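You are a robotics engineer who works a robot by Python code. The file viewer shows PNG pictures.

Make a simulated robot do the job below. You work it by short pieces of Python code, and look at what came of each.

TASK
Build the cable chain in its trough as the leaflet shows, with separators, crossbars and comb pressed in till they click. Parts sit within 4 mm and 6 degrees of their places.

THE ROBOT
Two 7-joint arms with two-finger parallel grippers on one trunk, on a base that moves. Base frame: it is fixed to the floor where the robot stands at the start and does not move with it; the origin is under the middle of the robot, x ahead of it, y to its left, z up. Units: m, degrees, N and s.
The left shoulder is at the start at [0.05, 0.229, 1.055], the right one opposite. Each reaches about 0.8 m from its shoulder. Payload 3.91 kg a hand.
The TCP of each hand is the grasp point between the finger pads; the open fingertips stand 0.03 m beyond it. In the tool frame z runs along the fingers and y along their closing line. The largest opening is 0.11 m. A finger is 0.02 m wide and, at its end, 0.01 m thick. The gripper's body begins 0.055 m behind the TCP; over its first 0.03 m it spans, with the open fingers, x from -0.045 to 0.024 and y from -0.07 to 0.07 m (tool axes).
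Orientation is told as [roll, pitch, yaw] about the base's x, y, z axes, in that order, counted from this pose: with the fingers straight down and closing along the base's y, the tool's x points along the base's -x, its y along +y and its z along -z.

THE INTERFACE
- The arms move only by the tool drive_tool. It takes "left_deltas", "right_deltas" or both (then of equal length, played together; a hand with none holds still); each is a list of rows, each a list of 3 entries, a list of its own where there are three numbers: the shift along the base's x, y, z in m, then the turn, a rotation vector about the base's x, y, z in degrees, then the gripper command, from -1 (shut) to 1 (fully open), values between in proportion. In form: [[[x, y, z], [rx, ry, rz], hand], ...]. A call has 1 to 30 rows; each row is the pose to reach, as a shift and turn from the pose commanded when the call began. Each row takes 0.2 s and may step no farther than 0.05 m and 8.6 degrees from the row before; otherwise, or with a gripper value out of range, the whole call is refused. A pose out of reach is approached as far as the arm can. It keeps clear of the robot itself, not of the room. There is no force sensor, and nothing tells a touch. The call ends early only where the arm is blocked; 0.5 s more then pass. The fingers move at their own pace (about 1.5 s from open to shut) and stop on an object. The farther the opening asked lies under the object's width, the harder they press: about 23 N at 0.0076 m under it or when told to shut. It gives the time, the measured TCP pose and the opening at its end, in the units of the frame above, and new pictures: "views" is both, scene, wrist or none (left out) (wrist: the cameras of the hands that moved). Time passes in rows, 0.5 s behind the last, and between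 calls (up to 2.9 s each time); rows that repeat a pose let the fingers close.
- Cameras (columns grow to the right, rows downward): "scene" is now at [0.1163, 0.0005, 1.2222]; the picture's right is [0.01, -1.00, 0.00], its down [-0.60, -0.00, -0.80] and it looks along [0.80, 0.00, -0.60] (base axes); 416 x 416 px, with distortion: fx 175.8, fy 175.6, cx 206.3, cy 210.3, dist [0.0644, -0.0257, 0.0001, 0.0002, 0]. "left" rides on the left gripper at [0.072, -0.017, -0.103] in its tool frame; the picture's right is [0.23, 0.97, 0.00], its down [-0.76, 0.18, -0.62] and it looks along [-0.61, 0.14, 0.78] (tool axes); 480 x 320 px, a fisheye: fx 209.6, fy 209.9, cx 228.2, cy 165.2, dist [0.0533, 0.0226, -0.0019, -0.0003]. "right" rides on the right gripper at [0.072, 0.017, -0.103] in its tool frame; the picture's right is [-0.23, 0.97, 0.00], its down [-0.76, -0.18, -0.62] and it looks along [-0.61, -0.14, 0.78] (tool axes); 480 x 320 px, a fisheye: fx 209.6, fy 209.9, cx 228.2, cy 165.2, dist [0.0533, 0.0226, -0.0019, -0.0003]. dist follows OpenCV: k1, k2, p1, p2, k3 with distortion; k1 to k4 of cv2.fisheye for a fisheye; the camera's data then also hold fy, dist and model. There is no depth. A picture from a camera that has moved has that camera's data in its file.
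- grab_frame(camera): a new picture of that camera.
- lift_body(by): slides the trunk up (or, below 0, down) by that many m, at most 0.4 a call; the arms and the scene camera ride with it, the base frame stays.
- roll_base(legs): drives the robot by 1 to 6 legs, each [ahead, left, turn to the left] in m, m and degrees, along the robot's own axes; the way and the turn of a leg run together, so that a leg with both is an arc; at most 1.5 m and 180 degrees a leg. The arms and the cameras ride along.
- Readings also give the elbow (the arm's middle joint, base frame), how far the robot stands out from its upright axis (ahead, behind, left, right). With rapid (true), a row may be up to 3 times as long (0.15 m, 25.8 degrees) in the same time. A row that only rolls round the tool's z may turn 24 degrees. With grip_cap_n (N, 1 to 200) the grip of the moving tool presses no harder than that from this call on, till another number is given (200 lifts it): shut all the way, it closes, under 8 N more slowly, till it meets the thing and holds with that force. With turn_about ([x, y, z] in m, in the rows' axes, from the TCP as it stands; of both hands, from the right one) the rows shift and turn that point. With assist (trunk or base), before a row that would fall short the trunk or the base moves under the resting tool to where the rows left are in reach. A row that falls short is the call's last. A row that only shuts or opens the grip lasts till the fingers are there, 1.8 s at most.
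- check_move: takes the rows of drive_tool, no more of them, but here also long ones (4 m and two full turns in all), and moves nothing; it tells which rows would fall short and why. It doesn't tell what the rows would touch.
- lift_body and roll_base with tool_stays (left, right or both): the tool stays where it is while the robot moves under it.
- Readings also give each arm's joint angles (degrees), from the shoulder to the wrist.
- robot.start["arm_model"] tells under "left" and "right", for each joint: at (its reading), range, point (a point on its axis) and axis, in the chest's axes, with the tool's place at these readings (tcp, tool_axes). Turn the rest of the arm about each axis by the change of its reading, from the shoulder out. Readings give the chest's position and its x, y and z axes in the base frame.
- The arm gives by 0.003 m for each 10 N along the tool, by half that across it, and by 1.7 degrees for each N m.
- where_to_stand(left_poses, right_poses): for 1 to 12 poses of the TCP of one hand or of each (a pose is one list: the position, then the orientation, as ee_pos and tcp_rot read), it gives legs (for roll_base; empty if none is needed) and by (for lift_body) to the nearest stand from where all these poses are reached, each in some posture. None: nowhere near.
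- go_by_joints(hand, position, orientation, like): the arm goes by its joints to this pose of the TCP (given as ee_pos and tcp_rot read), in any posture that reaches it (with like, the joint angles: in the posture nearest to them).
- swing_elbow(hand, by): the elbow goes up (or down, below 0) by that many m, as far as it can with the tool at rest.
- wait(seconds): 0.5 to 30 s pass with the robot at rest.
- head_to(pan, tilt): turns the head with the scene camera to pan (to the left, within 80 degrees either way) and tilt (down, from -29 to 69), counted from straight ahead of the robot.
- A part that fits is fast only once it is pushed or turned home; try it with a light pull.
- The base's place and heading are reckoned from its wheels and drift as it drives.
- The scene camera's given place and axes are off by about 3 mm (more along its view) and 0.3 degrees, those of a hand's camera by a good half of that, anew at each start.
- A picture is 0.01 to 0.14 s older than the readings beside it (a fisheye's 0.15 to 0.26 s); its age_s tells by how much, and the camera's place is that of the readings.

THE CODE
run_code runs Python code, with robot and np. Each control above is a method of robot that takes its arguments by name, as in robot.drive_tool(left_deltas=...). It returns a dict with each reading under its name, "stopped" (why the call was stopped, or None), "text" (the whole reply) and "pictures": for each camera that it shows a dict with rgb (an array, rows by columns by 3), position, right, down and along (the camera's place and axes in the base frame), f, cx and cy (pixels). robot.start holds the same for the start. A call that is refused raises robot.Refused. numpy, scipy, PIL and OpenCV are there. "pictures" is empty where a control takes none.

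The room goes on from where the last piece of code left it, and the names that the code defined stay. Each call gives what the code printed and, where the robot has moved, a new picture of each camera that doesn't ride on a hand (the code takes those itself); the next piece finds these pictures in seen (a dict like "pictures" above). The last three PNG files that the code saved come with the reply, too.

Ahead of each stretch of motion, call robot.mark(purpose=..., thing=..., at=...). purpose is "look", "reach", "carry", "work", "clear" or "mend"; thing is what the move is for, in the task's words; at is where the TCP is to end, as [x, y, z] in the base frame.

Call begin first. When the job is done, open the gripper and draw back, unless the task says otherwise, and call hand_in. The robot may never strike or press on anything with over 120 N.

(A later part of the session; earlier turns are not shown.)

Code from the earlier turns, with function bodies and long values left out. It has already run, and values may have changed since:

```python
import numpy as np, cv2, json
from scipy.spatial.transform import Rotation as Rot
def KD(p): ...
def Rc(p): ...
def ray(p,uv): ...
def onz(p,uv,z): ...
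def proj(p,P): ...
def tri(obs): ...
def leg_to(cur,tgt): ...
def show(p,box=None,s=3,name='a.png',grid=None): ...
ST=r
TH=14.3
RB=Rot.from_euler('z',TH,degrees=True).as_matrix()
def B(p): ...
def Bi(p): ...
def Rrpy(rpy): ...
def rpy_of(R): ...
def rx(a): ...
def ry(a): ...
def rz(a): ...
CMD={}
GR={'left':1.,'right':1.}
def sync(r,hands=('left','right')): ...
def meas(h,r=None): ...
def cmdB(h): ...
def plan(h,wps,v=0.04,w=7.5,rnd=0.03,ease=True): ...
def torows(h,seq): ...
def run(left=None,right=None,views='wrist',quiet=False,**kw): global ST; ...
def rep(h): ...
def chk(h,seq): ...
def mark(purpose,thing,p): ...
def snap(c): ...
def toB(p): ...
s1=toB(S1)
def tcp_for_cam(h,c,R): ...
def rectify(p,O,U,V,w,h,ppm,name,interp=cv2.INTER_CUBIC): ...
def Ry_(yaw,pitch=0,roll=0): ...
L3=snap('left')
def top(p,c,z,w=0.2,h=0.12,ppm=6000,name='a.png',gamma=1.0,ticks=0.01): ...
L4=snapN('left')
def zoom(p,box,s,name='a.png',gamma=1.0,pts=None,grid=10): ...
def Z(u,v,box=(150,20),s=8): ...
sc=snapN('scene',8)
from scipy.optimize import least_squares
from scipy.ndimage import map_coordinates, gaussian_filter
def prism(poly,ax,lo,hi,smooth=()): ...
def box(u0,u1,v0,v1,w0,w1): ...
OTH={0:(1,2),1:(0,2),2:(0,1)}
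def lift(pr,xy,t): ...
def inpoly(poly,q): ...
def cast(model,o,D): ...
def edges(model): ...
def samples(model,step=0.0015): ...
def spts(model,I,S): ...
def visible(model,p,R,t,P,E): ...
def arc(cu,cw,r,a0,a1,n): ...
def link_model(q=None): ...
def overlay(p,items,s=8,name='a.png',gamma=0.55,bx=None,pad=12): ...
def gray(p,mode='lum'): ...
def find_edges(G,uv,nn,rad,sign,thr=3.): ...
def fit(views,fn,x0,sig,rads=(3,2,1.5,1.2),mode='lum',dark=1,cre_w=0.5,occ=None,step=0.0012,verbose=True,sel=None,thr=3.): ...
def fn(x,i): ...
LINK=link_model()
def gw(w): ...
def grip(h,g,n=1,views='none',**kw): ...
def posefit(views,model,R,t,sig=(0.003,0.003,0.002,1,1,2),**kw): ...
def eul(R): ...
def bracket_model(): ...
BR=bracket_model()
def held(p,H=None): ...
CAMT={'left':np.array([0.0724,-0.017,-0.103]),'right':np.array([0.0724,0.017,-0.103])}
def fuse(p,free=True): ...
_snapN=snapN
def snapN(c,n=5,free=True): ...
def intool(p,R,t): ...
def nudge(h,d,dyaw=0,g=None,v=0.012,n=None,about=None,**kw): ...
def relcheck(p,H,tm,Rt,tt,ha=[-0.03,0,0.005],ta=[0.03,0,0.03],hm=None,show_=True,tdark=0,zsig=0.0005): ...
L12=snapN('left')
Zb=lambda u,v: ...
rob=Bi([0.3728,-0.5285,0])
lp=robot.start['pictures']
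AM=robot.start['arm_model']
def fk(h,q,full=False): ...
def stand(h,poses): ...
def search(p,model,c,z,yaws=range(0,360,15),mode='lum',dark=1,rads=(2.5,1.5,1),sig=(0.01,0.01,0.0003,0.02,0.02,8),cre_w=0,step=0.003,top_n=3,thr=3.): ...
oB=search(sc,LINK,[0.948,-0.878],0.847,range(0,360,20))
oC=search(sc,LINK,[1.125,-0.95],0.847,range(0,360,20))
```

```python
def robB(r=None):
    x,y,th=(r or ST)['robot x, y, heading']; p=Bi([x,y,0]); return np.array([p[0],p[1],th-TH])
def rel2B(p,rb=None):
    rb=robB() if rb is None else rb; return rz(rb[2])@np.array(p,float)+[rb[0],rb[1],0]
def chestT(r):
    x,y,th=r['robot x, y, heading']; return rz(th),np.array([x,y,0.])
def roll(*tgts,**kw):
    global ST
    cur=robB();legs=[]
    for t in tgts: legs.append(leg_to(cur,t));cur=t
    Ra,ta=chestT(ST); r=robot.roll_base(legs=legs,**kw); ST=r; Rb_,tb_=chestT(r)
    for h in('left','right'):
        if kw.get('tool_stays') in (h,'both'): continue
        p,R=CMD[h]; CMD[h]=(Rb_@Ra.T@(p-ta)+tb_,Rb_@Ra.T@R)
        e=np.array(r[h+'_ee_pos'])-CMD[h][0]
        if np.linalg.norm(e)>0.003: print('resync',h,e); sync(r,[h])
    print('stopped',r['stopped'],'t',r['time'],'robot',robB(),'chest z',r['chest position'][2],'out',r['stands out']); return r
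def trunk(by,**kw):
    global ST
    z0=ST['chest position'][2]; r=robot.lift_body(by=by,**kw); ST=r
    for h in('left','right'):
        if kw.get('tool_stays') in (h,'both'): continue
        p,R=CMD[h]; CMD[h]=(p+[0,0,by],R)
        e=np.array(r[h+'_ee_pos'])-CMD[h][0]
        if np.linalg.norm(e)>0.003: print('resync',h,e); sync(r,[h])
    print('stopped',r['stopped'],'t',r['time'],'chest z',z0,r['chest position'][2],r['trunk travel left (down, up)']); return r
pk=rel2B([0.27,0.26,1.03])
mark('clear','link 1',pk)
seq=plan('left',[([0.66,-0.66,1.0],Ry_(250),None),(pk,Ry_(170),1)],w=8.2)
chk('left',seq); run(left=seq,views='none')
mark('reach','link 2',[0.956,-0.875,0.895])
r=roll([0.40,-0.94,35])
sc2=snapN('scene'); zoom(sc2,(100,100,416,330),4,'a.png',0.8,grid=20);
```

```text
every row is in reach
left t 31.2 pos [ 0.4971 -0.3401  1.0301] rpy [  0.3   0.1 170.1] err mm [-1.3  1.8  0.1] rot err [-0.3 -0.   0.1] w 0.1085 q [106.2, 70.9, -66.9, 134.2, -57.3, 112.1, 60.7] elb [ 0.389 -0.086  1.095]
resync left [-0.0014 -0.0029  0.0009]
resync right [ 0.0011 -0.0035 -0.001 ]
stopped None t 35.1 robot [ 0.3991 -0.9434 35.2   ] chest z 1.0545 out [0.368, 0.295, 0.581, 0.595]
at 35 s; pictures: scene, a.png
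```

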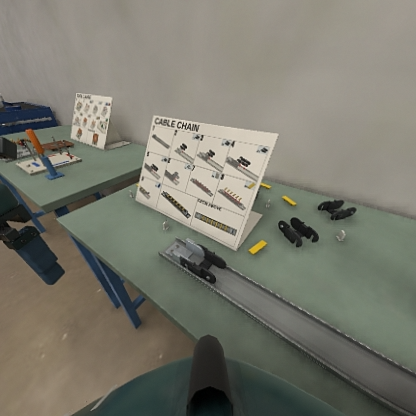

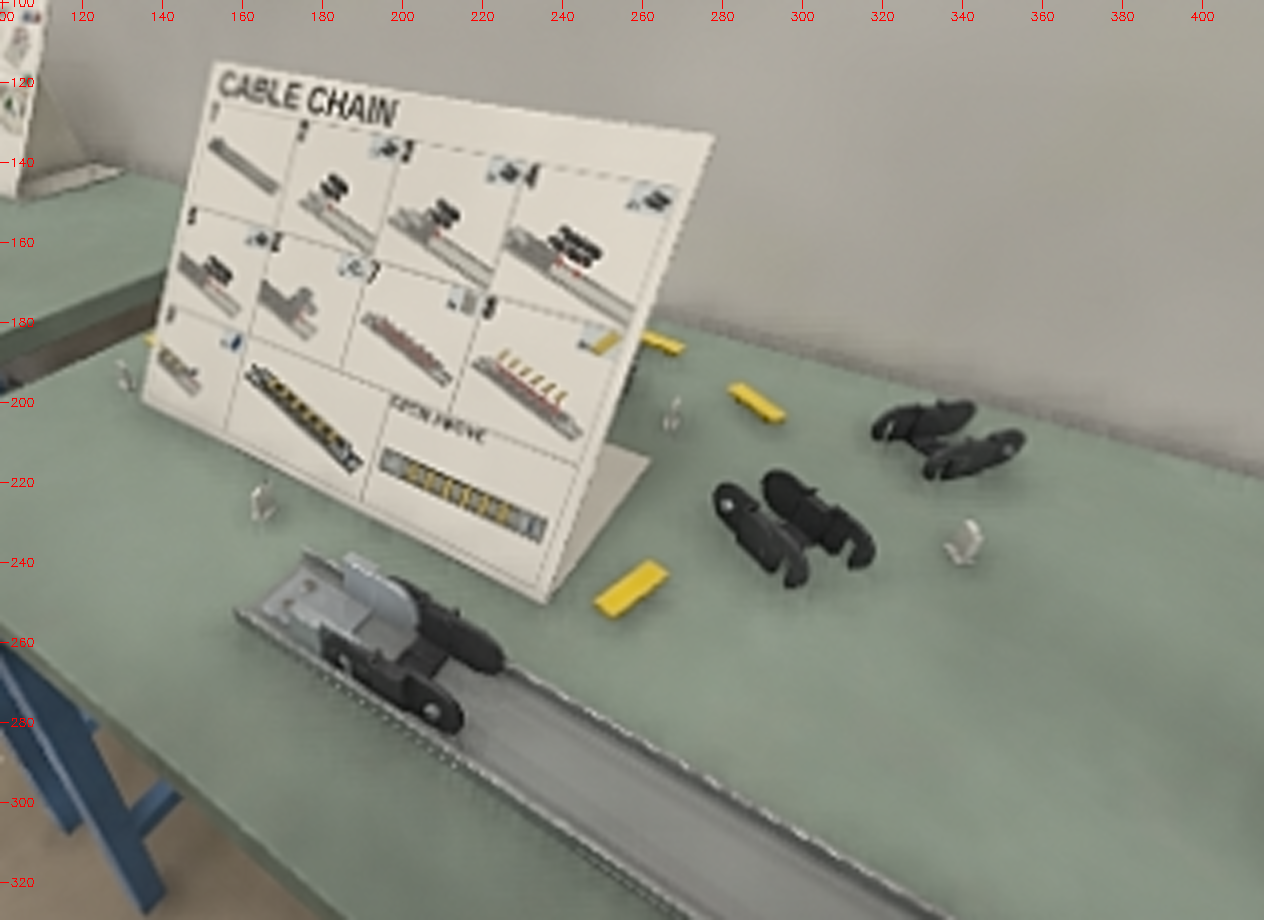

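```python
def corr(p,x):
    q=dict(p);M=Rc(p);q['position']=p['position']+M@x[:3];M2=M@Rot.from_rotvec(x[3:],degrees=True).as_matrix();q['right'],q['down'],q['along']=M2.T;return q
obs=[]
for p in (s1,sc):
    for m,R,t,t0,dk in [(LINK,rz(100.9),np.array([0.7205,-0.4645,0.8472]),[0.006,0.005,0],1),(BR,rz(-90),np.array([0.7012,-0.6658,0.851]),[0.005,0.005,0],0)]:
        R2,t2=posefit(p,m,R,t+t0,sig=(0.004,0.004,1e-4,0.01,0.01,0.2),dark=dk,cre_w=0 if dk else 0.7,rads=(2,1.2,1),step=0.002);print((t2-t)*1000)
        obs.append((p,t+[0,0,0.017],proj(p,t2+[0,0,0.017])[0]))
so=least_squares(lambda z:np.r_[np.concatenate([(proj(corr(p,z*[.002,.002,.003,.2,.2,.2]),X)[0]-uv)/0.3 for p,X,uv in obs]),z],np.zeros(6))
SCX=so.x*[.002,.002,.003,.2,.2,.2];print(SCX,so.fun.round(1))
def scene(n=5): return corr(snapN('scene',n),SCX)
sc2=scene()
for nm,c,y,z in [('link1',[0.7012,-0.726],-90,0.851),('B',[0.948,-0.878],55,0.847),('C',[1.13,-0.958],-39,0.847)]:
    o=search(sc2,LINK,c,z,[y],sig=(0.01,0.01,0.0003,0.02,0.02,3),rads=(3,2,1.2,1));print(nm)
    o=search(corr(sc,SCX),LINK,c,z,[y],sig=(0.01,0.01,0.0003,0.02,0.02,3),rads=(3,2,1.2,1)) if nm!='link1' else 0
print(onz(sc2,[[267.2,203],[288.3,199.7],[264,185],[340.5,235.5],[257,246.3],[165,224.5],[257,195]],0.855))
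print('leaflet',onz(sc2,[[236.3,250],[262,214],[135.3,200]],0.848),tri([(sc2,np.array([278.2,133.2])),(corr(s1,SCX),np.array([262.3,119.6]))]))
```

```text
fit (used, of, median px, good share) [(227, 272, 0.13, 0.82)]
[ 6.0438  5.851  -0.0008]
fit (used, of, median px, good share) [(360, 408, 0.25, 0.68)]
[ 3.8855  2.3415 -0.0001]
fit (used, of, median px, good share) [(238, 272, 0.12, 0.85)]
[ 6.0671  5.9925 -0.0033]
fit (used, of, median px, good share) [(377, 408, 0.21, 0.77)]
[7.8032 1.9046 0.0008]
[ 0.0016  0.0026  0.0028 -0.2102  0.1809 -0.0163] [ 0.4  0.1 -0.3 -1.5  0.6  0.1 -0.4  1.8  0.8  1.3  0.9 -1.1  0.9 -0.1]
0.79 0.16 [ 0.7033 -0.7243  0.851 ] [ -0.   -0.  -89.4]
link1
0.99 0.13 [ 0.9485 -0.8733  0.8469] [ 0.  0. 55.]
B
0.99 0.14 [ 0.9461 -0.8749  0.847 ] [ 0.   0.  54.7]
0.97 0.15 [ 1.1321 -0.9528  0.8469] [ -0.    0.  -38.9]
C
0.92 0.14 [ 1.1286 -0.955   0.847 ] [ -0.    0.  -38.7]
[[ 1.0511 -0.7548  0.855 ]
 [ 1.116  -0.8095  0.855 ]
 [ 1.1721 -0.6968  0.855 ]
 [ 1.0121 -0.9773  0.855 ]
 [ 0.8369 -0.8048  0.855 ]
 [ 0.7553 -0.5404  0.855 ]
 [ 1.0811 -0.704   0.855 ]]
leaflet [[ 0.7989 -0.7638  0.848 ]
 [ 0.9883 -0.7615  0.848 ]
 [ 0.7936 -0.344   0.848 ]] (array([ 0.9373, -0.7642,  1.1131]), [array([-0.1,  0.3]), array([ 0. , -0.3])])
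at 35 s; pictures: none, as the robot has not moved
```

```python
seq=plan('right',[([0.935,-0.905,0.96],Ry_(53),gw(0.095)),([0.9475,-0.875,0.925],Ry_(55),gw(0.09))])
c=chk('right',seq)
if 'every row' in c['text']:
    run(right=seq,views='none')
    P1=snapN('right')
    Rk,tk=posefit(P1,LINK,rz(55),np.array([0.9475,-0.874,0.847]),sig=(0.004,0.004,0.002,0.3,0.3,2),rads=(5,3,2,1.2,1),cre_w=0.3);print(tk,eul(Rk))
    overlay(P1,[(LINK,Rk,tk)]); zoom(P1,(0,0,480,320),2.5,'b.png',0.8,grid=20)
```

```text
every row is in reach
right t 38.3 pos [ 0.9509 -0.8743  0.925 ] rpy [ 0.   0.1 54.8] err mm [3.4 0.7 0. ] rot err [-0.1  0.1 -0.2] w 0.0898 q [-49.9, 140.8, 42.2, 93.9, -59.6, 71.0, -163.1] elb [ 0.842 -1.141  1.202]
fit (used, of, median px, good share) [(861, 1107, 0.21, 0.68)]
[ 0.9448 -0.8735  0.8496] [ 0.0771  0.1995 55.0582]
at 38 s; pictures: scene, a.png, b.png
```

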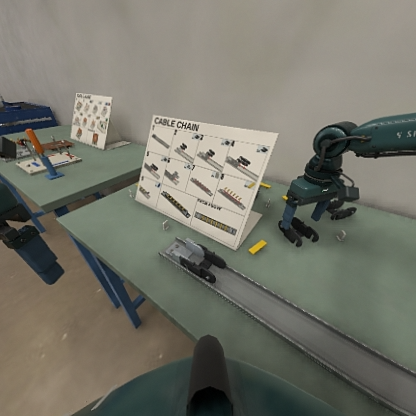

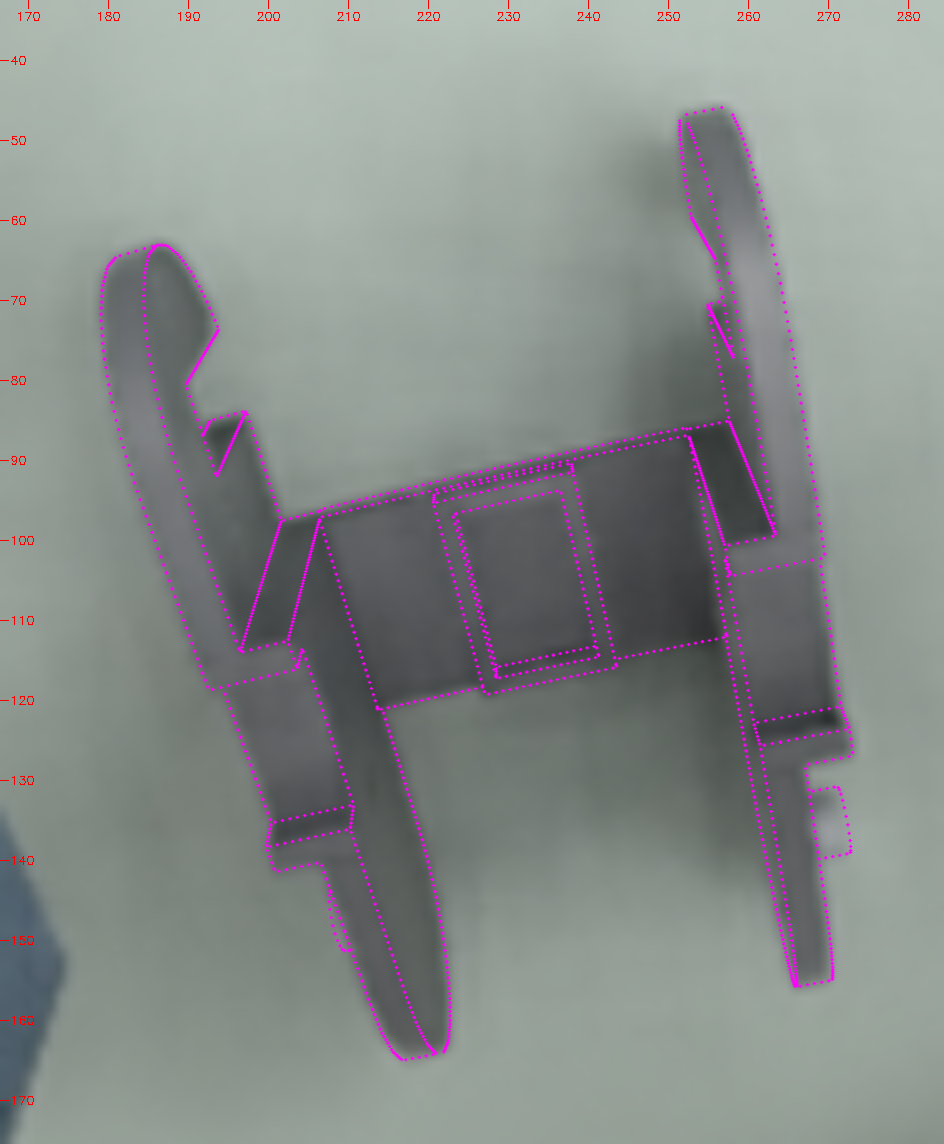

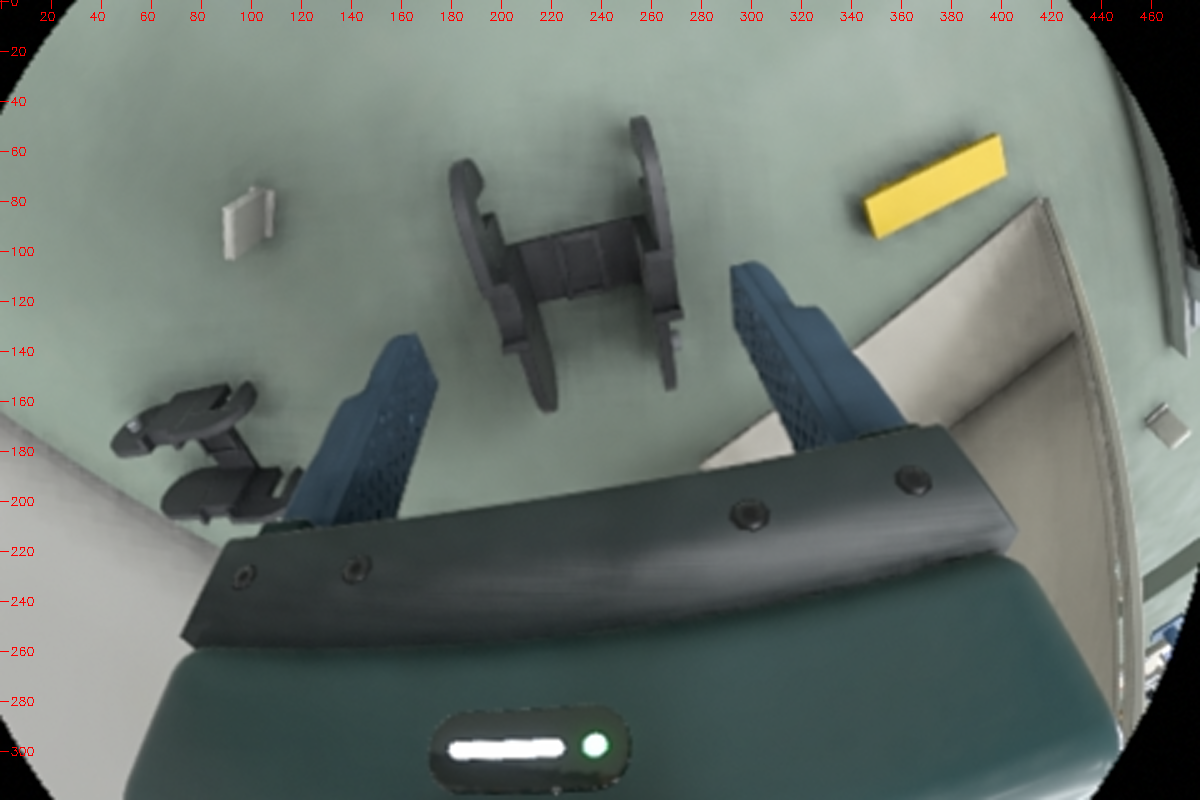

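```python
KS={'left':1,'right':1}
def sync(r,hands=('left','right')):
    for h in hands: CMD[h]=(np.array(r[h+'_ee_pos']),Rrpy(r[h+'_tcp_rot'])); KS[h]=1
def debias(p):
    h=p['hand'];c,Rcam,tr,Rr=p['raw']; pc,Rcm=cmdB(h)
    e=0.55*(c-p['R']@CAMT[h])+0.45*tr-pc; KS[h]=min(KS[h]+1.5,6); e=e*1.5/KS[h]
    CMD[h]=(B(pc+e),CMD[h][1]); p['cmd']=(p['cmd'][0]+e,p['cmd'][1]); return e
def snapN(c,n=5,free=True):
    p=_snapN(c,n)
    if c=='scene': return p
    fuse(p,free)
    if free and getattr(snapN,'t',None)!=(c,ST['time']): debias(p); fuse(p,free); snapN.t=(c,ST['time'])
    return p
P1=snapN('right')
Rk,tk=posefit(P1,LINK,Rk,tk,sig=(0.004,0.004,0.002,0.3,0.3,2),rads=(3,2,1.2,1),cre_w=0.3);print(tk,eul(Rk),P1['tcp'],cmdB('right')[0])
d=tk-P1['tcp']; p,R=cmdB('right'); tgt=np.array([p[0]+d[0],p[1]+d[1],0.8945+p[2]-P1['tcp'][2]]); Rt=rz(eul(Rk)[2]-rpy_of(P1['R'])[2])@R
seq=plan('right',[(tgt,Rt,gw(0.075))],v=0.015); seq+=[(tgt,Rt,gw(0.045))]
run(right=seq,views='none')
P2=snapN('right')
R2,t2=posefit(P2,LINK,Rk,tk,sig=(0.003,0.003,0.002,0.3,0.5,1),cre_w=0.3);HR=intool(P2,R2,t2);print(t2,HR[1],eul(HR[0]))
overlay(P2,[(LINK,R2,t2)],s=6,pad=25);
```

```text
fit (used, of, median px, good share) [(865, 1107, 0.2, 0.69)]
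[ 0.9455 -0.8733  0.8495] [ 0.1064  0.3371 55.0571] [ 0.9502 -0.8738  0.9245] [ 0.9494 -0.8742  0.9246]
right t 40.2 pos [ 0.9449 -0.8731  0.8948] rpy [ 0.   0.1 54.8] err mm [0.3 0.5 0.1] rot err [-0.1  0.1 -0.4] w 0.0577 q [-52.9, 140.4, 42.0, 96.0, -62.5, 67.7, -160.8] elb [ 0.851 -1.137  1.191]
fit (used, of, median px, good share) [(842, 1044, 0.3, 0.65)]
[ 0.9449 -0.8716  0.8499] [-0.0013  0.0009  0.045 ] [-179.7548   -0.1856 -179.8801]
at 40 s; pictures: scene, a.png
```

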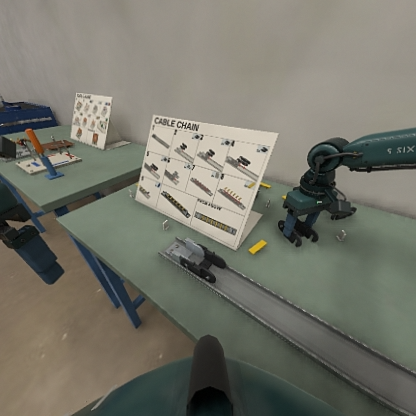

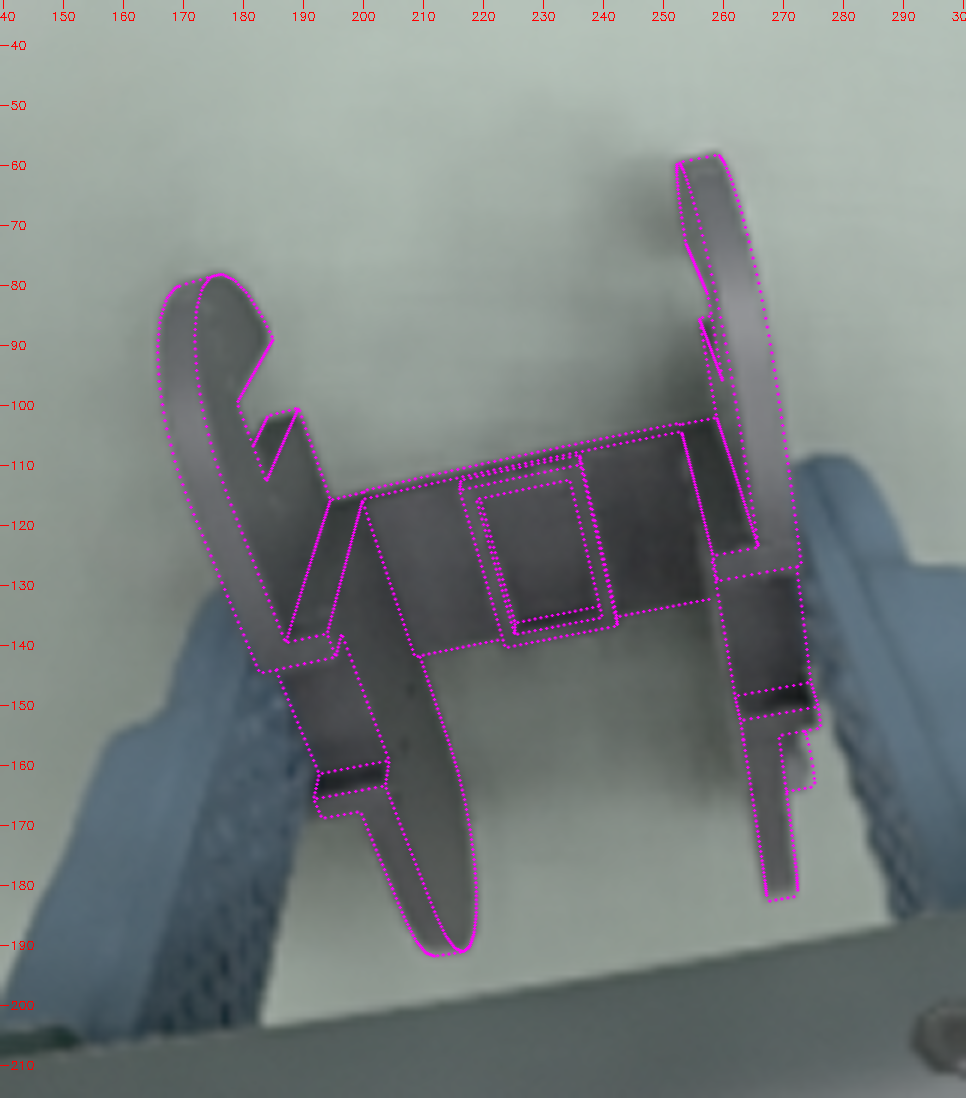

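```python
CH=np.array([0.7025,-0.7252,0.8515])   # link 1 as seen from this stand
def tcp_for(H,R,t):
    Rt=R@H[0].T; return t-Rt@H[1],Rt
tp=CH+[0,-0.060,0]+[0,0,0.0475+0.042]+[0,0.0013,0]
seq=plan('right',[([0.935,-0.88,0.94],Ry_(50),None),([0.80,-0.86,0.96],Ry_(-20),None),(tp+[0.003,-0.008,0.012],Ry_(-84),None),(tp,Ry_(-90),None)],w=8.2,rnd=0.02)
c=chk('right',seq)
if 'every row' in c['text']:
    mark('carry','link 2',tp-[0,0,0.042])
    run(right=seq,views='none')
    P3=snapN('right')
    o=relcheck(P3,HR,LINK,rz(-90),CH+[0,0,0.0025],zsig=0.001)
```

```text
right hand would fall short: row 17, 18, 19, 20 (row 17: joint 1, 2 at its end (1 is at the shoulder); short by 0.015 m and 7.0 degrees; another posture of the arm reaches the last pose; with assist the robot looks for a place from which the rows are in reach)
at 40 s; pictures: scene
```

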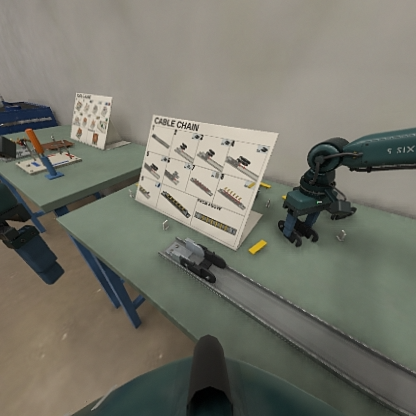

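```python
def chestB(rb=None,cz=None):
    rb=robB() if rb is None else np.array(rb,float); return rz(rb[2]),np.array([rb[0],rb[1],ST['chest position'][2] if cz is None else cz])
def fkB(h,q,ch=None):
    C,c=ch or chestB(); p,R,pts,axs=fk(h,q,True); return C@p+c,C@R,pts@C.T+c,axs@C.T
def ik(h,p,R,q0,ch=None,wq=0.002,elbow_z=None):
    lo,hi=np.array(AM[h]['range']).T; q0=np.clip(np.array(q0,float),lo+1,hi-1)
    def f(q):
        a,Ra,pts,_=fkB(h,q,ch)
        return np.r_[(a-p)*1000,Rot.from_matrix(Ra@R.T).as_rotvec(degrees=True)*3,(q-q0)*wq,[] if elbow_z is None else [(pts[3][2]-elbow_z)*30]]
    so=least_squares(f,q0,bounds=(lo,hi),x_scale=10); return so.x,np.linalg.norm(so.fun[:6])
qn=ST['right_joint angles']
for pa,ya,pb,yb in [([0.93,-0.89,0.97],45,[0.74,-0.84,1.0],-70),([0.88,-1.0,0.99],20,[0.76,-0.90,1.0],-60),([0.86,-1.05,1.0],10,[0.78,-0.97,1.0],-40)]:
    qa,ea=ik('right',np.array(pa),Ry_(ya),qn)
    for ez in (1.06,1.12):
        qb,eb=ik('right',np.array(pb),Ry_(yb),[105,30,-70,110,-70,100,0],elbow_z=ez)
        print(qa.round(0),round(ea,2),qb.round(0),round(eb,2))
        for s in np.linspace(0,1,7):
            a,Ra,pts,_=fkB('right',qa+s*(qb-qa));print('   ',a.round(3),'tilt',round(np.degrees(np.arccos(-Ra[2,2]))),'elbow',pts[3].round(2))
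```

```text
[ -42.  138.   42.   98.  -58.   76. -152.] 0.0 [ 89.  33. -61. 120. -75. 115.  15.] 0.0
code34:19: RuntimeWarning: invalid value encountered in arccos
  a,Ra,pts,_=fkB('right',qa+s*(qb-qa));print('   ',a.round(3),'tilt',round(np.degrees(np.arccos(-Ra[2,2]))),'elbow',pts[3].round(2))
Traceback (most recent call last):
  File "code34", line 19, in <module>
    a,Ra,pts,_=fkB('right',qa+s*(qb-qa));print('   ',a.round(3),'tilt',round(np.degrees(np.arccos(-Ra[2,2]))),'elbow',pts[3].round(2))
                                                                       ~~~~~^^^^^^^^^^^^^^^^^^^^^^^^^^^^^^^^^
ValueError: cannot convert float NaN to integer
at 40 s; pictures: none, as the robot has not moved
```

```python
for pa,ya,pb,yb in [([0.93,-0.89,0.97],45,[0.74,-0.84,0.98],-70),([0.88,-1.0,0.98],20,[0.76,-0.90,0.98],-60),([0.86,-1.05,0.98],10,[0.78,-0.97,0.98],-40)]:
    qa,ea=ik('right',np.array(pa),Ry_(ya),qn)
    for ez in (1.09,1.15):
        qb,eb=ik('right',np.array(pb),Ry_(yb),[105,30,-70,110,-70,100,0],elbow_z=ez)
        print(qa.round(0),round(ea,2),qb.round(0),round(eb,2))
        for s in np.linspace(0,1,7):
            a,Ra,pts,_=fkB('right',qa+s*(qb-qa));print('   ',a.round(3),'tilt',round(np.degrees(np.arccos(min(1,-Ra[2,2])))),'elbow',pts[3].round(2))
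```

```text
[ -42.  138.   42.   98.  -58.   76. -152.] 0.0 [ 97.  37. -73. 122. -74. 104.  13.] 0.0
    [ 0.93 -0.89  0.97] tilt 0 elbow [ 0.83 -1.17  1.22]
    [ 0.962 -1.018  1.   ] tilt 4 elbow [ 0.78 -1.27  1.21]
    [ 0.945 -1.073  0.972] tilt 14 elbow [ 0.76 -1.34  1.13]
    [ 0.91  -1.037  0.935] tilt 25 elbow [ 0.77 -1.34  1.05]
    [ 0.861 -0.952  0.933] tilt 30 elbow [ 0.82 -1.28  0.99]
    [ 0.797 -0.876  0.957] tilt 22 elbow [ 0.87 -1.19  1.01]
    [ 0.74 -0.84  0.98] tilt 0 elbow [ 0.88 -1.09  1.09]
[ -42.  138.   42.   98.  -58.   76. -152.] 0.0 [112.  39. -90. 122. -68.  92.   9.] 0.0
    [ 0.93 -0.89  0.97] tilt 0 elbow [ 0.83 -1.17  1.22]
    [ 0.965 -1.02   1.003] tilt 6 elbow [ 0.78 -1.28  1.21]
    [ 0.949 -1.069  0.975] tilt 17 elbow [ 0.75 -1.34  1.13]
    [ 0.913 -1.02   0.942] tilt 30 elbow [ 0.77 -1.34  1.05]
    [ 0.857 -0.927  0.947] tilt 34 elbow [ 0.82 -1.28  1.01]
    [ 0.786 -0.858  0.969] tilt 24 elbow [ 0.87 -1.19  1.05]
    [ 0.74 -0.84  0.98] tilt 0 elbow [ 0.87 -1.11  1.15]
[ -22.  116.   33.  119.  -65.   86. -125.] 0.0 [ 98.  50. -73. 129. -71. 104.  -3.] 0.0
    [ 0.88 -1.    0.98] tilt 0 elbow [ 0.79 -1.29  1.18]
    [ 0.88  -1.042  0.975] tilt 6 elbow [ 0.76 -1.33  1.14]
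    [ 0.866 -1.042  0.959] tilt 14 elbow [ 0.76 -1.35  1.08]
    [ 0.844 -1.008  0.949] tilt 21 elbow [ 0.78 -1.33  1.03]
    [ 0.815 -0.961  0.953] tilt 21 elbow [ 0.82 -1.28  1.01]
    [ 0.783 -0.921  0.966] tilt 15 elbow [ 0.86 -1.22  1.03]
    [ 0.76 -0.9   0.98] tilt 0 elbow [ 0.87 -1.17  1.09]
[ -22.  116.   33.  119.  -65.   86. -125.] 0.0 [118.  52. -95. 129. -66.  92.  -8.] 0.0
    [ 0.88 -1.    0.98] tilt 0 elbow [ 0.79 -1.29  1.18]
    [ 0.881 -1.04   0.975] tilt 8 elbow [ 0.76 -1.34  1.14]
    [ 0.866 -1.032  0.959] tilt 18 elbow [ 0.76 -1.35  1.08]
    [ 0.841 -0.989  0.953] tilt 25 elbow [ 0.78 -1.33  1.04]
    [ 0.806 -0.938  0.96 ] tilt 25 elbow [ 0.82 -1.28  1.03]
    [ 0.773 -0.905  0.971] tilt 17 elbow [ 0.86 -1.23  1.07]
    [ 0.76 -0.9   0.98] tilt 0 elbow [ 0.86 -1.18  1.15]
[   5.  136.   -5.  126.  -50.   67. -132.] 0.0 [103.  67. -77. 135. -68. 104. -34.] 0.0
    [ 0.86 -1.05  0.98] tilt 0 elbow [ 0.7  -1.28  1.28]
    [ 0.849 -1.076  0.976] tilt 8 elbow [ 0.68 -1.34  1.22]
    [ 0.833 -1.074  0.963] tilt 16 elbow [ 0.69 -1.37  1.15]
    [ 0.817 -1.05   0.953] tilt 20 elbow [ 0.72 -1.37  1.1 ]
    [ 0.801 -1.018  0.953] tilt 20 elbow [ 0.77 -1.34  1.06]
    [ 0.787 -0.989  0.963] tilt 13 elbow [ 0.81 -1.3   1.06]
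    [ 0.78 -0.97  0.98] tilt 0 elbow [ 0.84 -1.25  1.09]
[   5.  136.   -5.  126.  -50.   67. -132.] 0.0 [ 136.   66. -113.  135.  -64.   92.  -40.] 0.0
    [ 0.86 -1.05  0.98] tilt 0 elbow [ 0.7  -1.28  1.28]
    [ 0.852 -1.082  0.975] tilt 11 elbow [ 0.67 -1.35  1.21]
    [ 0.835 -1.071  0.958] tilt 22 elbow [ 0.68 -1.38  1.14]
    [ 0.815 -1.032  0.949] tilt 28 elbow [ 0.72 -1.37  1.08]
    [ 0.793 -0.991  0.953] tilt 27 elbow [ 0.77 -1.34  1.06]
    [ 0.778 -0.968  0.964] tilt 17 elbow [ 0.81 -1.3   1.09]
    [ 0.78 -0.97  0.98] tilt 0 elbow [ 0.82 -1.27  1.15]
at 40 s; pictures: none, as the robot has not moved
```

```python
def gobj(h,p,R,like):
    global ST
    r=robot.go_by_joints(hand=h,position=[float(a) for a in B(p)],orientation=[float(a) for a in rpy_of(RB@R)],like=[float(a) for a in like]);ST=r
    CMD[h]=(B(p),RB@R);KS[h]=3
    if r['stopped']: print(r['text']);sync(r,[h])
    rep(h);return r
mark('carry','link 2',tp-[0,0,0.042])
run(right=plan('right',[([0.94,-0.878,0.93],Ry_(53),None),([0.90,-0.96,1.0],Ry_(30),None)]),views='none')
qb,eb=ik('right',np.array([0.74,-0.86,0.995]),Ry_(-72),[105,30,-70,110,-70,100,0],elbow_z=1.11);print(qb,eb)
qa=np.array(ST['right_joint angles'])
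for s in np.linspace(0,1,7):
    a,Ra,pts,_=fkB('right',qa+s*(qb-qa));print('   ',a.round(3),'tilt',round(np.degrees(np.arccos(min(1,-Ra[2,2])))),'elbow',pts[3].round(2))
gobj('right',np.array([0.74,-0.86,0.995]),Ry_(-72),qb)
seq=plan('right',[(tp+[0.003,-0.008,0.012],Ry_(-88),None),(tp,Ry_(-90),None)],w=8.2,rnd=0.02)
c=chk('right',seq)
if 'every row' in c['text']:
    run(right=seq,views='none')
    P3=snapN('right')
    o=relcheck(P3,HR,LINK,rz(-90),CH+[0,0,0.0025],zsig=0.001)
```

```text
right t 41.9 pos [ 0.8985 -0.9599  0.9998] rpy [ 0.1 -0.1 30.1] err mm [-1.5  0.1 -0.2] rot err [ 0.1 -0.   0.1] w 0.0577 q [-26.7, 127.1, 35.7, 110.4, -57.9, 81.8, -137.0] elb [ 0.795 -1.237  1.22 ]
[101.9268  40.8492 -75.2888 123.9096 -69.4953 103.1495  13.8256] 3.353759395049783e-05
    [ 0.897 -0.958  1.   ] tilt 0 elbow [ 0.79 -1.24  1.22]
    [ 0.909 -1.033  1.003] tilt 8 elbow [ 0.76 -1.32  1.18]
    [ 0.895 -1.049  0.979] tilt 18 elbow [ 0.75 -1.35  1.1 ]
    [ 0.869 -1.007  0.96 ] tilt 27 elbow [ 0.78 -1.33  1.03]
    [ 0.829 -0.941  0.964] tilt 28 elbow [ 0.83 -1.27  1.01]
    [ 0.779 -0.886  0.981] tilt 20 elbow [ 0.87 -1.19  1.03]
    [ 0.74  -0.86   0.995] tilt 0 elbow [ 0.88 -1.12  1.11]
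Traceback (most recent call last):
  File "code36", line 14, in <module>
    gobj('right',np.array([0.74,-0.86,0.995]),Ry_(-72),qb)
    ~~~~^^^^^^^^^^^^^^^^^^^^^^^^^^^^^^^^^^^^^^^^^^^^^^^^^^
  File "code36", line 4, in gobj
    r=robot.go_by_joints(hand=h,position=[float(a) for a in B(p)],orientation=[float(a) for a in rpy_of(RB@R)],like=[float(a) for a in like]);ST=r
Refused: it found no way there; nothing moved
at 42 s; pictures: scene
```

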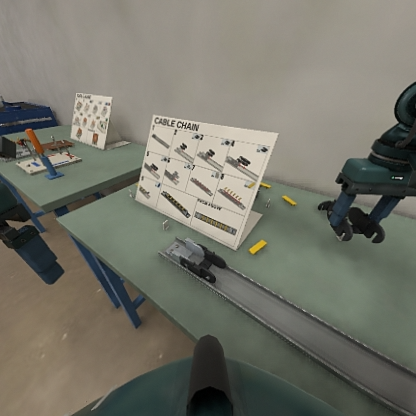

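```python
done=False
for pb,yb,ez in [([0.75,-0.88,1.0],-65,1.06),([0.76,-0.91,1.0],-55,1.08),([0.78,-0.95,1.0],-45,1.08),([0.78,-0.95,1.0],-45,1.13),([0.80,-0.98,1.0],-20,1.08),([0.82,-1.0,1.0],0,1.08),([0.82,-1.03,0.99],0,1.1)]:
    qb,eb=ik('right',np.array(pb),Ry_(yb),[105,30,-70,110,-70,100,0],elbow_z=ez)
    tr=[fkB('right',qa+s*(qb-qa)) for s in np.linspace(0,1,11)]
    print(pb,qb.round(0),round(eb,2),'minz',min(t[0][2] for t in tr).round(3),'tilt',max(round(np.degrees(np.arccos(min(1,-t[1][2,2])))) for t in tr))
    try:
        gobj('right',np.array(pb),Ry_(yb),qb);done=True;break
    except robot.Refused as e: print(e)
```

```text
[0.75, -0.88, 1.0] [ 89.  41. -59. 125. -72. 115.   8.] 0.0 minz 0.957 tilt 25
it found no way there; nothing moved
[0.76, -0.91, 1.0] [ 95.  50. -65. 129. -69. 110.  -7.] 0.0 minz 0.967 tilt 23
it found no way there; nothing moved
[0.78, -0.95, 1.0] [ 96.  60. -65. 131. -67. 110. -25.] 0.0 minz 0.974 tilt 19
it found no way there; nothing moved
[0.78, -0.95, 1.0] [118.  63. -91. 131. -64. 100. -30.] 0.0 minz 0.975 tilt 23
it found no way there; nothing moved
[0.8, -0.98, 1.0] [ 98.  68. -68. 130. -67. 110. -58.] 0.0 minz 0.978 tilt 16
it found no way there; nothing moved
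[0.82, -1.0, 1.0] [101.  73. -71. 129. -69. 110. -85.] 0.0 minz 0.98 tilt 14
it found no way there; nothing moved
[0.82, -1.03, 0.99] [ 136.   80. -110.  131.  -67.  104.  -92.] 0.0 minz 0.971 tilt 16
right t 47.6 pos [ 0.8193 -1.03    0.9911] rpy [-0.   0.1  0.1] err mm [-0.7  0.   1.1] rot err [-0.   0.1  0.1] w 0.0577 q [128.1, 80.6, -101.9, 132.0, -67.7, 104.7, -91.2] elb [ 0.794 -1.319  1.096]
at 48 s; pictures: scene
```

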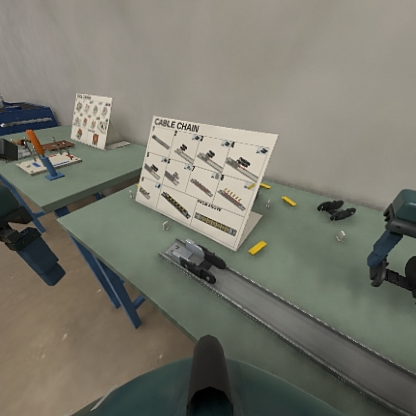

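```python
seq=plan('right',[(tp+[0.006,-0.02,0.018],Ry_(-84),None),(tp,Ry_(-90),None)],w=8.2,rnd=0.02)
c=chk('right',seq)
if 'every row' in c['text']:
    run(right=seq,views='none')
    P3=snapN('right')
    o=relcheck(P3,HR,LINK,rz(-90),CH+[0,0,0.0025],zsig=0.001)
```

```text
every row is in reach
right t 50.6 pos [ 0.7029 -0.7837  0.9411] rpy [ -0.   -0.2 -89.8] err mm [0.4 0.2 0.1] rot err [-0.2 -0.   0.2] w 0.0577 q [125.8, 21.3, -111.1, 116.9, -61.9, 70.9, 29.4] elb [ 0.829 -1.041  1.221]
held [ 0.7032 -0.7853  0.8959] [ -0.02   0.16 -90.03] [(842, 1048, 0.29, 0.69)] in tool [-1.3  0.7 45. ] 
target [ 0.7017 -0.7245  0.8511] [  0.     0.   -89.93] [(509, 757, 0.28, 0.57)] 
 held-target at joint mm [ 1.49 -0.82 19.95] bottoms dz 44.9
at 51 s; pictures: scene, a.png
```

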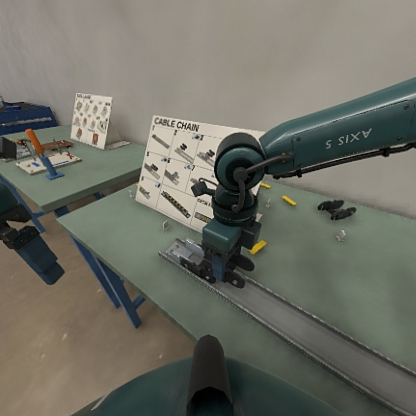

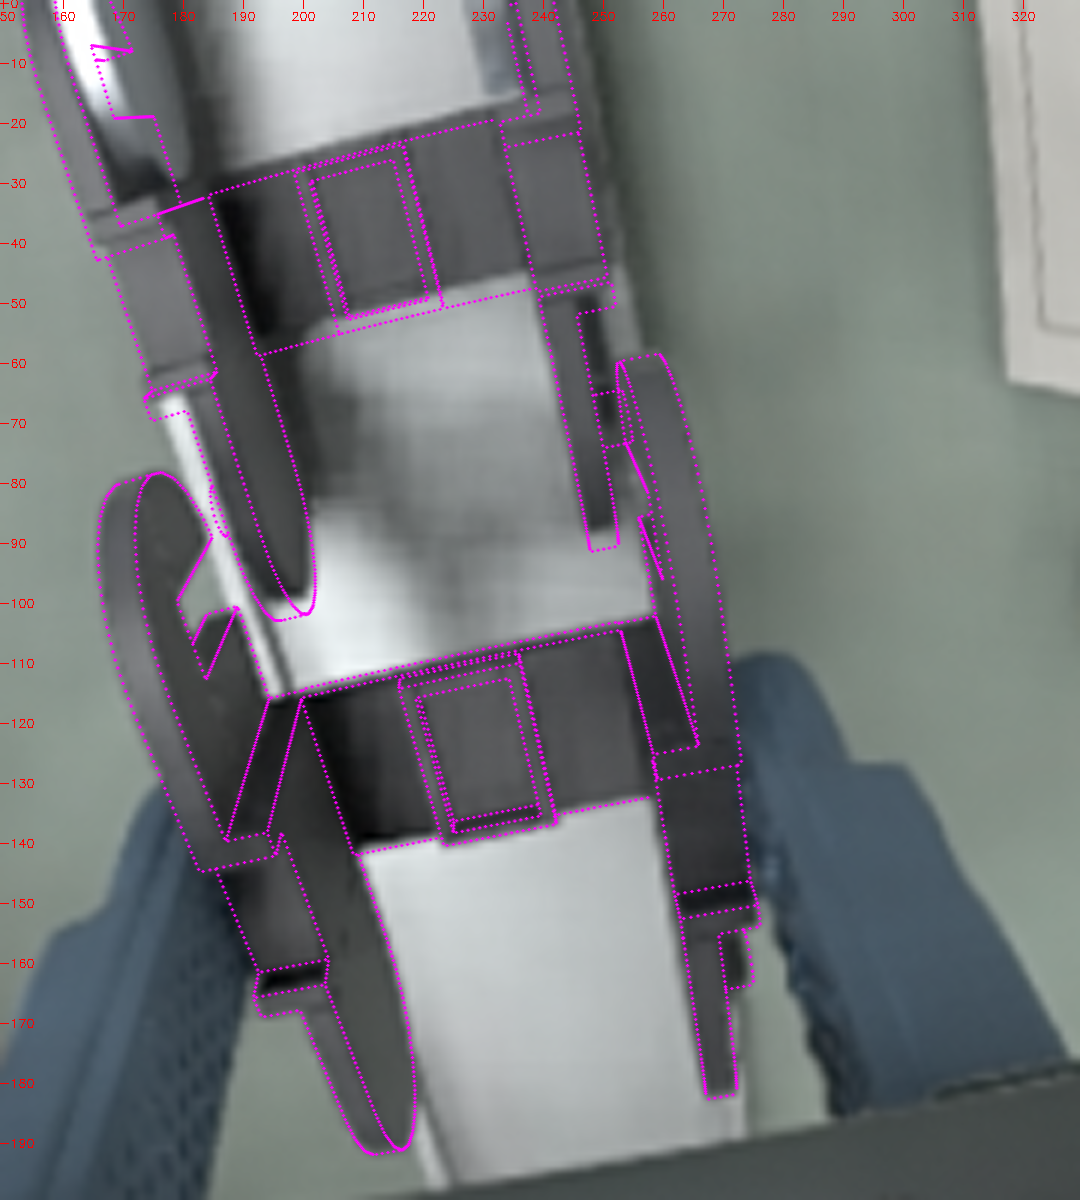

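```python
def shift_model(m,d):
    out=[]
    for pr in m:
        a,b=OTH[pr['ax']]; q=dict(pr); q['poly']=pr['poly']+[d[a],d[b]]; q['lo']=pr['lo']+d[pr['ax']]; q['hi']=pr['hi']+d[pr['ax']]; out.append(q)
    return out
def coarse(p,model,R,t,rng=0.005,st=0.0005,occ=(),dark=0,mode='sqrt',cre_w=0.4,yaws=(0,),clip=12):
    G=gaussian_filter(gray(p,mode),0.6); gy,gx=np.gradient(G); best=[]
    for dy in yaws:
        Rr=rz(dy)@R
        I,S=samples(model,0.0015);P,E=spts(model,I,S);v,s=visible(model,p,Rr,t,P,E);W=P@Rr.T+t;k=v>0
        for mo,Ro,to in occ:
            o=(p['position']-to)@Ro; d=(W-to)@Ro-o;L=np.linalg.norm(d,axis=1); T,_,_=cast(mo,o,d/L[:,None]); k&=T>L-3e-4
        uv=proj(p,W);k&=(uv[:,1]>4)&(uv[:,1]<G.shape[0]-4)&(uv[:,0]>4)&(uv[:,0]<G.shape[1]-4)
        W,E,s,v,uv=W[k],E[k],s[k],v[k],uv[k]
        te=proj(p,W+2e-4*E@Rr.T)-uv; te/=np.linalg.norm(te,axis=1)[:,None]; nn=np.c_[-te[:,1],te[:,0]]
        so=proj(p,W+2e-4*s@Rr.T)-uv; nn*=np.sign((nn*so).sum(1))[:,None]
        g=np.arange(-rng,rng+1e-9,st); w=np.where(v==2,1,cre_w)
        for a in g:
            for b in g:
                u=proj(p,W+[a,b,0]); gg=map_coordinates(gx,[u[:,1],u[:,0]],order=1)*nn[:,0]+map_coordinates(gy,[u[:,1],u[:,0]],order=1)*nn[:,1]
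                gg=np.where((v==2)&(dark!=0),gg*dark,np.abs(gg))
                best.append(((w*np.clip(gg,-clip,clip)).sum()/w.sum(),a,b,dy))
    best.sort(reverse=True); s_,a,b,dy=best[0]; coarse.score=s_
    return rz(dy)@R,t+[a,b,0]
def chain_model(k,back=1):
    """link k (0 = fixed bracket) with the ones before it, in link k's frame"""
    M=[]
    for j in range(max(0,k-back),k+1): M+=shift_model(BR if j==0 else LINK,[-(k-j)*0.060,0,0])
    return M
def relcheck(p,H,tm,Rt,tt,ha=[-0.03,0,0.005],ta=[0.03,0,0.03],hm=None,show_=True,zsig=0.0005,rng=0.004,hmode='lum',bx=(150,0,330,200),s=6):
    hm=hm or LINK
    R2,t2=posefit(p,hm,*held(p,H),sig=(0.001,0.001,0.001,0.3,1,0.5),rads=(2,1.2,1),dark=0,verbose=False,occ=lambda i:[(tm,Rt,tt)],mode=hmode);q1=fit.q
    if rng: Rt,tt=coarse(p,tm,Rt,tt,rng,occ=[(hm,R2,t2)])
    Rb,tb=posefit(p,tm,Rt,tt,sig=(0.002,0.002,zsig,0.05,0.05,0.4),dark=0,cre_w=0.6,occ=lambda i:[(hm,R2,t2)],rads=(1.5,1.2,1),verbose=False)
    d=t2+R2@ha-tb-Rb@ta
    print('held',t2,eul(R2).round(2),q1,'in tool',(intool(p,R2,t2)[1]*1000).round(1),'\ntarget',tb,eul(Rb).round(2),fit.q,'\n held-target at joint mm',(d*1000).round(2),'bottoms dz',round((t2[2]-tb[2])*1000,1))
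    if show_: overlay(p,[(hm,R2,t2),(tm,Rb,tb)],s=s,bx=bx,gamma=0.7)
    return R2,t2,Rb,tb,d
o=relcheck(P3,HR,chain_model(1),rz(-90),CH+[0,0,0.002],zsig=0.001,bx=(130,0,310,200))
```

```text
held [ 0.7032 -0.7853  0.8959] [ -0.02   0.16 -90.03] [(842, 1048, 0.29, 0.69)] in tool [-1.3  0.7 45. ] 
target [ 0.7017 -0.7223  0.8507] [  0.01   0.   -89.77] [(712, 796, 0.21, 0.78)] 
 held-target at joint mm [ 1.39 -3.04 20.27] bottoms dz 45.2
at 51 s; pictures: a.png
```

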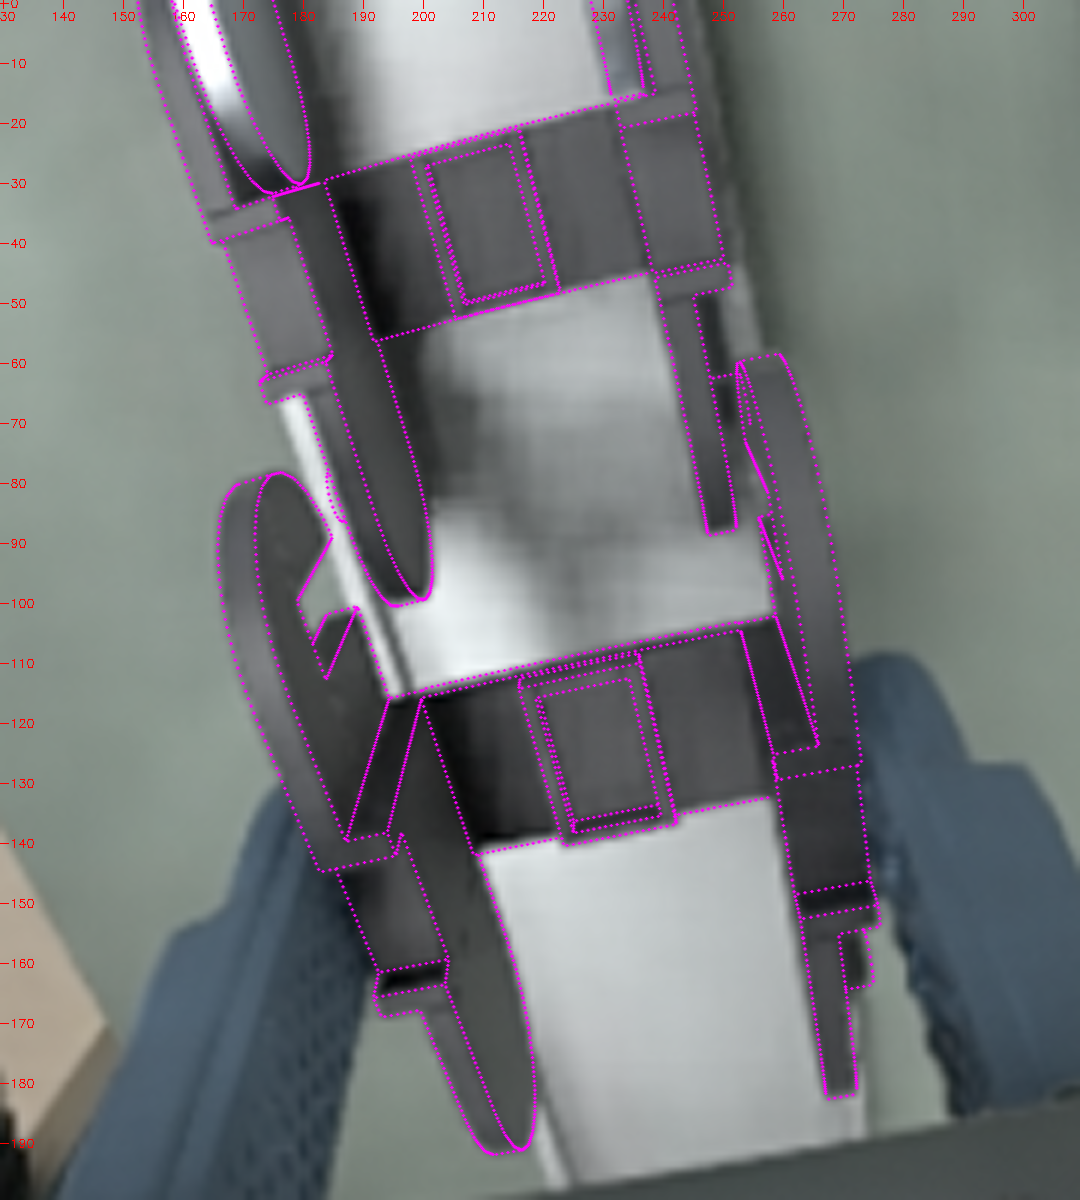

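```python
def correct(h,o,dz,bias=(0,-0.0002),yawk=1.0,first=0.4,**kw):
    R2,t2,Rb,tb,d=o; p,R=cmdB(h); dy=yawk*((eul(Rb)[2]-eul(R2)[2]+90)%180-90)
    j=t2+R2@kw.pop('ha',np.array([-0.03,0,0])); pm=meas(h)[0]; sw=(rz(dy)-np.eye(3))@(j-pm)
    dd=np.array([-d[0]+bias[0]-sw[0],-d[1]+bias[1]-sw[1],0]); R=rz(dy)@R
    dzs=np.atleast_1d(dz)
    seq=[(p+dd+[0,0,-a],R,GR[h]) for a in dzs]
    return run(**{h:seq},views='none',**kw)
correct('right',o,[0.002,0.007])
P4=snapN('right')
o=relcheck(P4,HR,chain_model(1),o[2],o[3],zsig=0.001,rng=0.002,show_=False)
```

```text
right t 51.3 pos [ 0.7012 -0.781   0.9335] rpy [ -0.3   0.1 -89.8] err mm [-0.   0.1 -0.5] rot err [ 0.1  0.3 -0.1] w 0.0577 q [125.0, 20.9, -111.5, 116.8, -62.8, 69.9, 29.7] elb [ 0.83  -1.033  1.218]
held [ 0.702  -0.7827  0.8891] [ -0.     0.24 -89.79] [(819, 1044, 0.27, 0.66)] in tool [-1.4  0.7 45.2] 
target [ 0.7016 -0.7236  0.8488] [  0.02   0.   -89.47] [(733, 810, 0.24, 0.78)] 
 held-target at joint mm [-0.06  0.89 15.51] bottoms dz 40.4
at 51 s; pictures: scene
```

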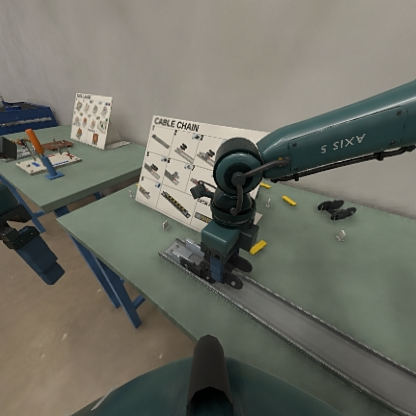

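```python
for p in (P3,P4):
  for z in (0.851,0.8525,0.854):
    o=relcheck(p,HR,chain_model(1),rz(-89.8),np.array([0.7017,-0.7226,z]),zsig=0.00003,rng=0.0015,show_=False)
overlay(P4,[(LINK,o[0],o[1]),(chain_model(1),o[2],o[3])],s=10,bx=(150,10,280,125),gamma=0.7);
```

```text
held [ 0.7032 -0.7853  0.8959] [ -0.02   0.16 -90.03] [(842, 1048, 0.29, 0.69)] in tool [-1.3  0.7 45. ] 
target [ 0.7017 -0.7223  0.851 ] [  0.01   0.   -89.78] [(711, 796, 0.22, 0.77)] 
 held-target at joint mm [ 1.36 -3.06 20.02] bottoms dz 44.9
held [ 0.7032 -0.7853  0.8959] [ -0.02   0.16 -90.03] [(842, 1048, 0.29, 0.69)] in tool [-1.3  0.7 45. ] 
target [ 0.702  -0.7222  0.8525] [  0.    -0.   -90.05] [(660, 796, 0.27, 0.69)] 
 held-target at joint mm [ 1.26 -3.12 18.52] bottoms dz 43.4
held [ 0.7032 -0.7853  0.8959] [ -0.02   0.16 -90.03] [(842, 1048, 0.29, 0.69)] in tool [-1.3  0.7 45. ] 
target [ 0.7025 -0.7221  0.854 ] [ -0.     0.   -89.99] [(613, 791, 0.35, 0.61)] 
 held-target at joint mm [ 0.73 -3.21 17.02] bottoms dz 41.9
held [ 0.702  -0.7827  0.8891] [ -0.     0.24 -89.79] [(819, 1044, 0.27, 0.66)] in tool [-1.4  0.7 45.2] 
target [ 0.702  -0.7234  0.851 ] [  0.     0.   -89.84] [(661, 803, 0.33, 0.66)] 
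 held-target at joint mm [-0.25  0.68 13.28] bottoms dz 38.2
held [ 0.702  -0.7827  0.8891] [ -0.     0.24 -89.79] [(819, 1044, 0.27, 0.66)] in tool [-1.4  0.7 45.2] 
target [ 0.7027 -0.7232  0.8525] [  0.    -0.   -89.49] [(640, 785, 0.37, 0.65)] 
 held-target at joint mm [-1.09  0.48 11.78] bottoms dz 36.6
held [ 0.702  -0.7827  0.8891] [ -0.     0.24 -89.79] [(819, 1044, 0.27, 0.66)] in tool [-1.4  0.7 45.2] 
target [ 0.703 -0.723  0.854] [ -0.     0.   -89.53] [(622, 764, 0.34, 0.6)] 
 held-target at joint mm [-1.45  0.36 10.28] bottoms dz 35.1
at 51 s; pictures: a.png
```

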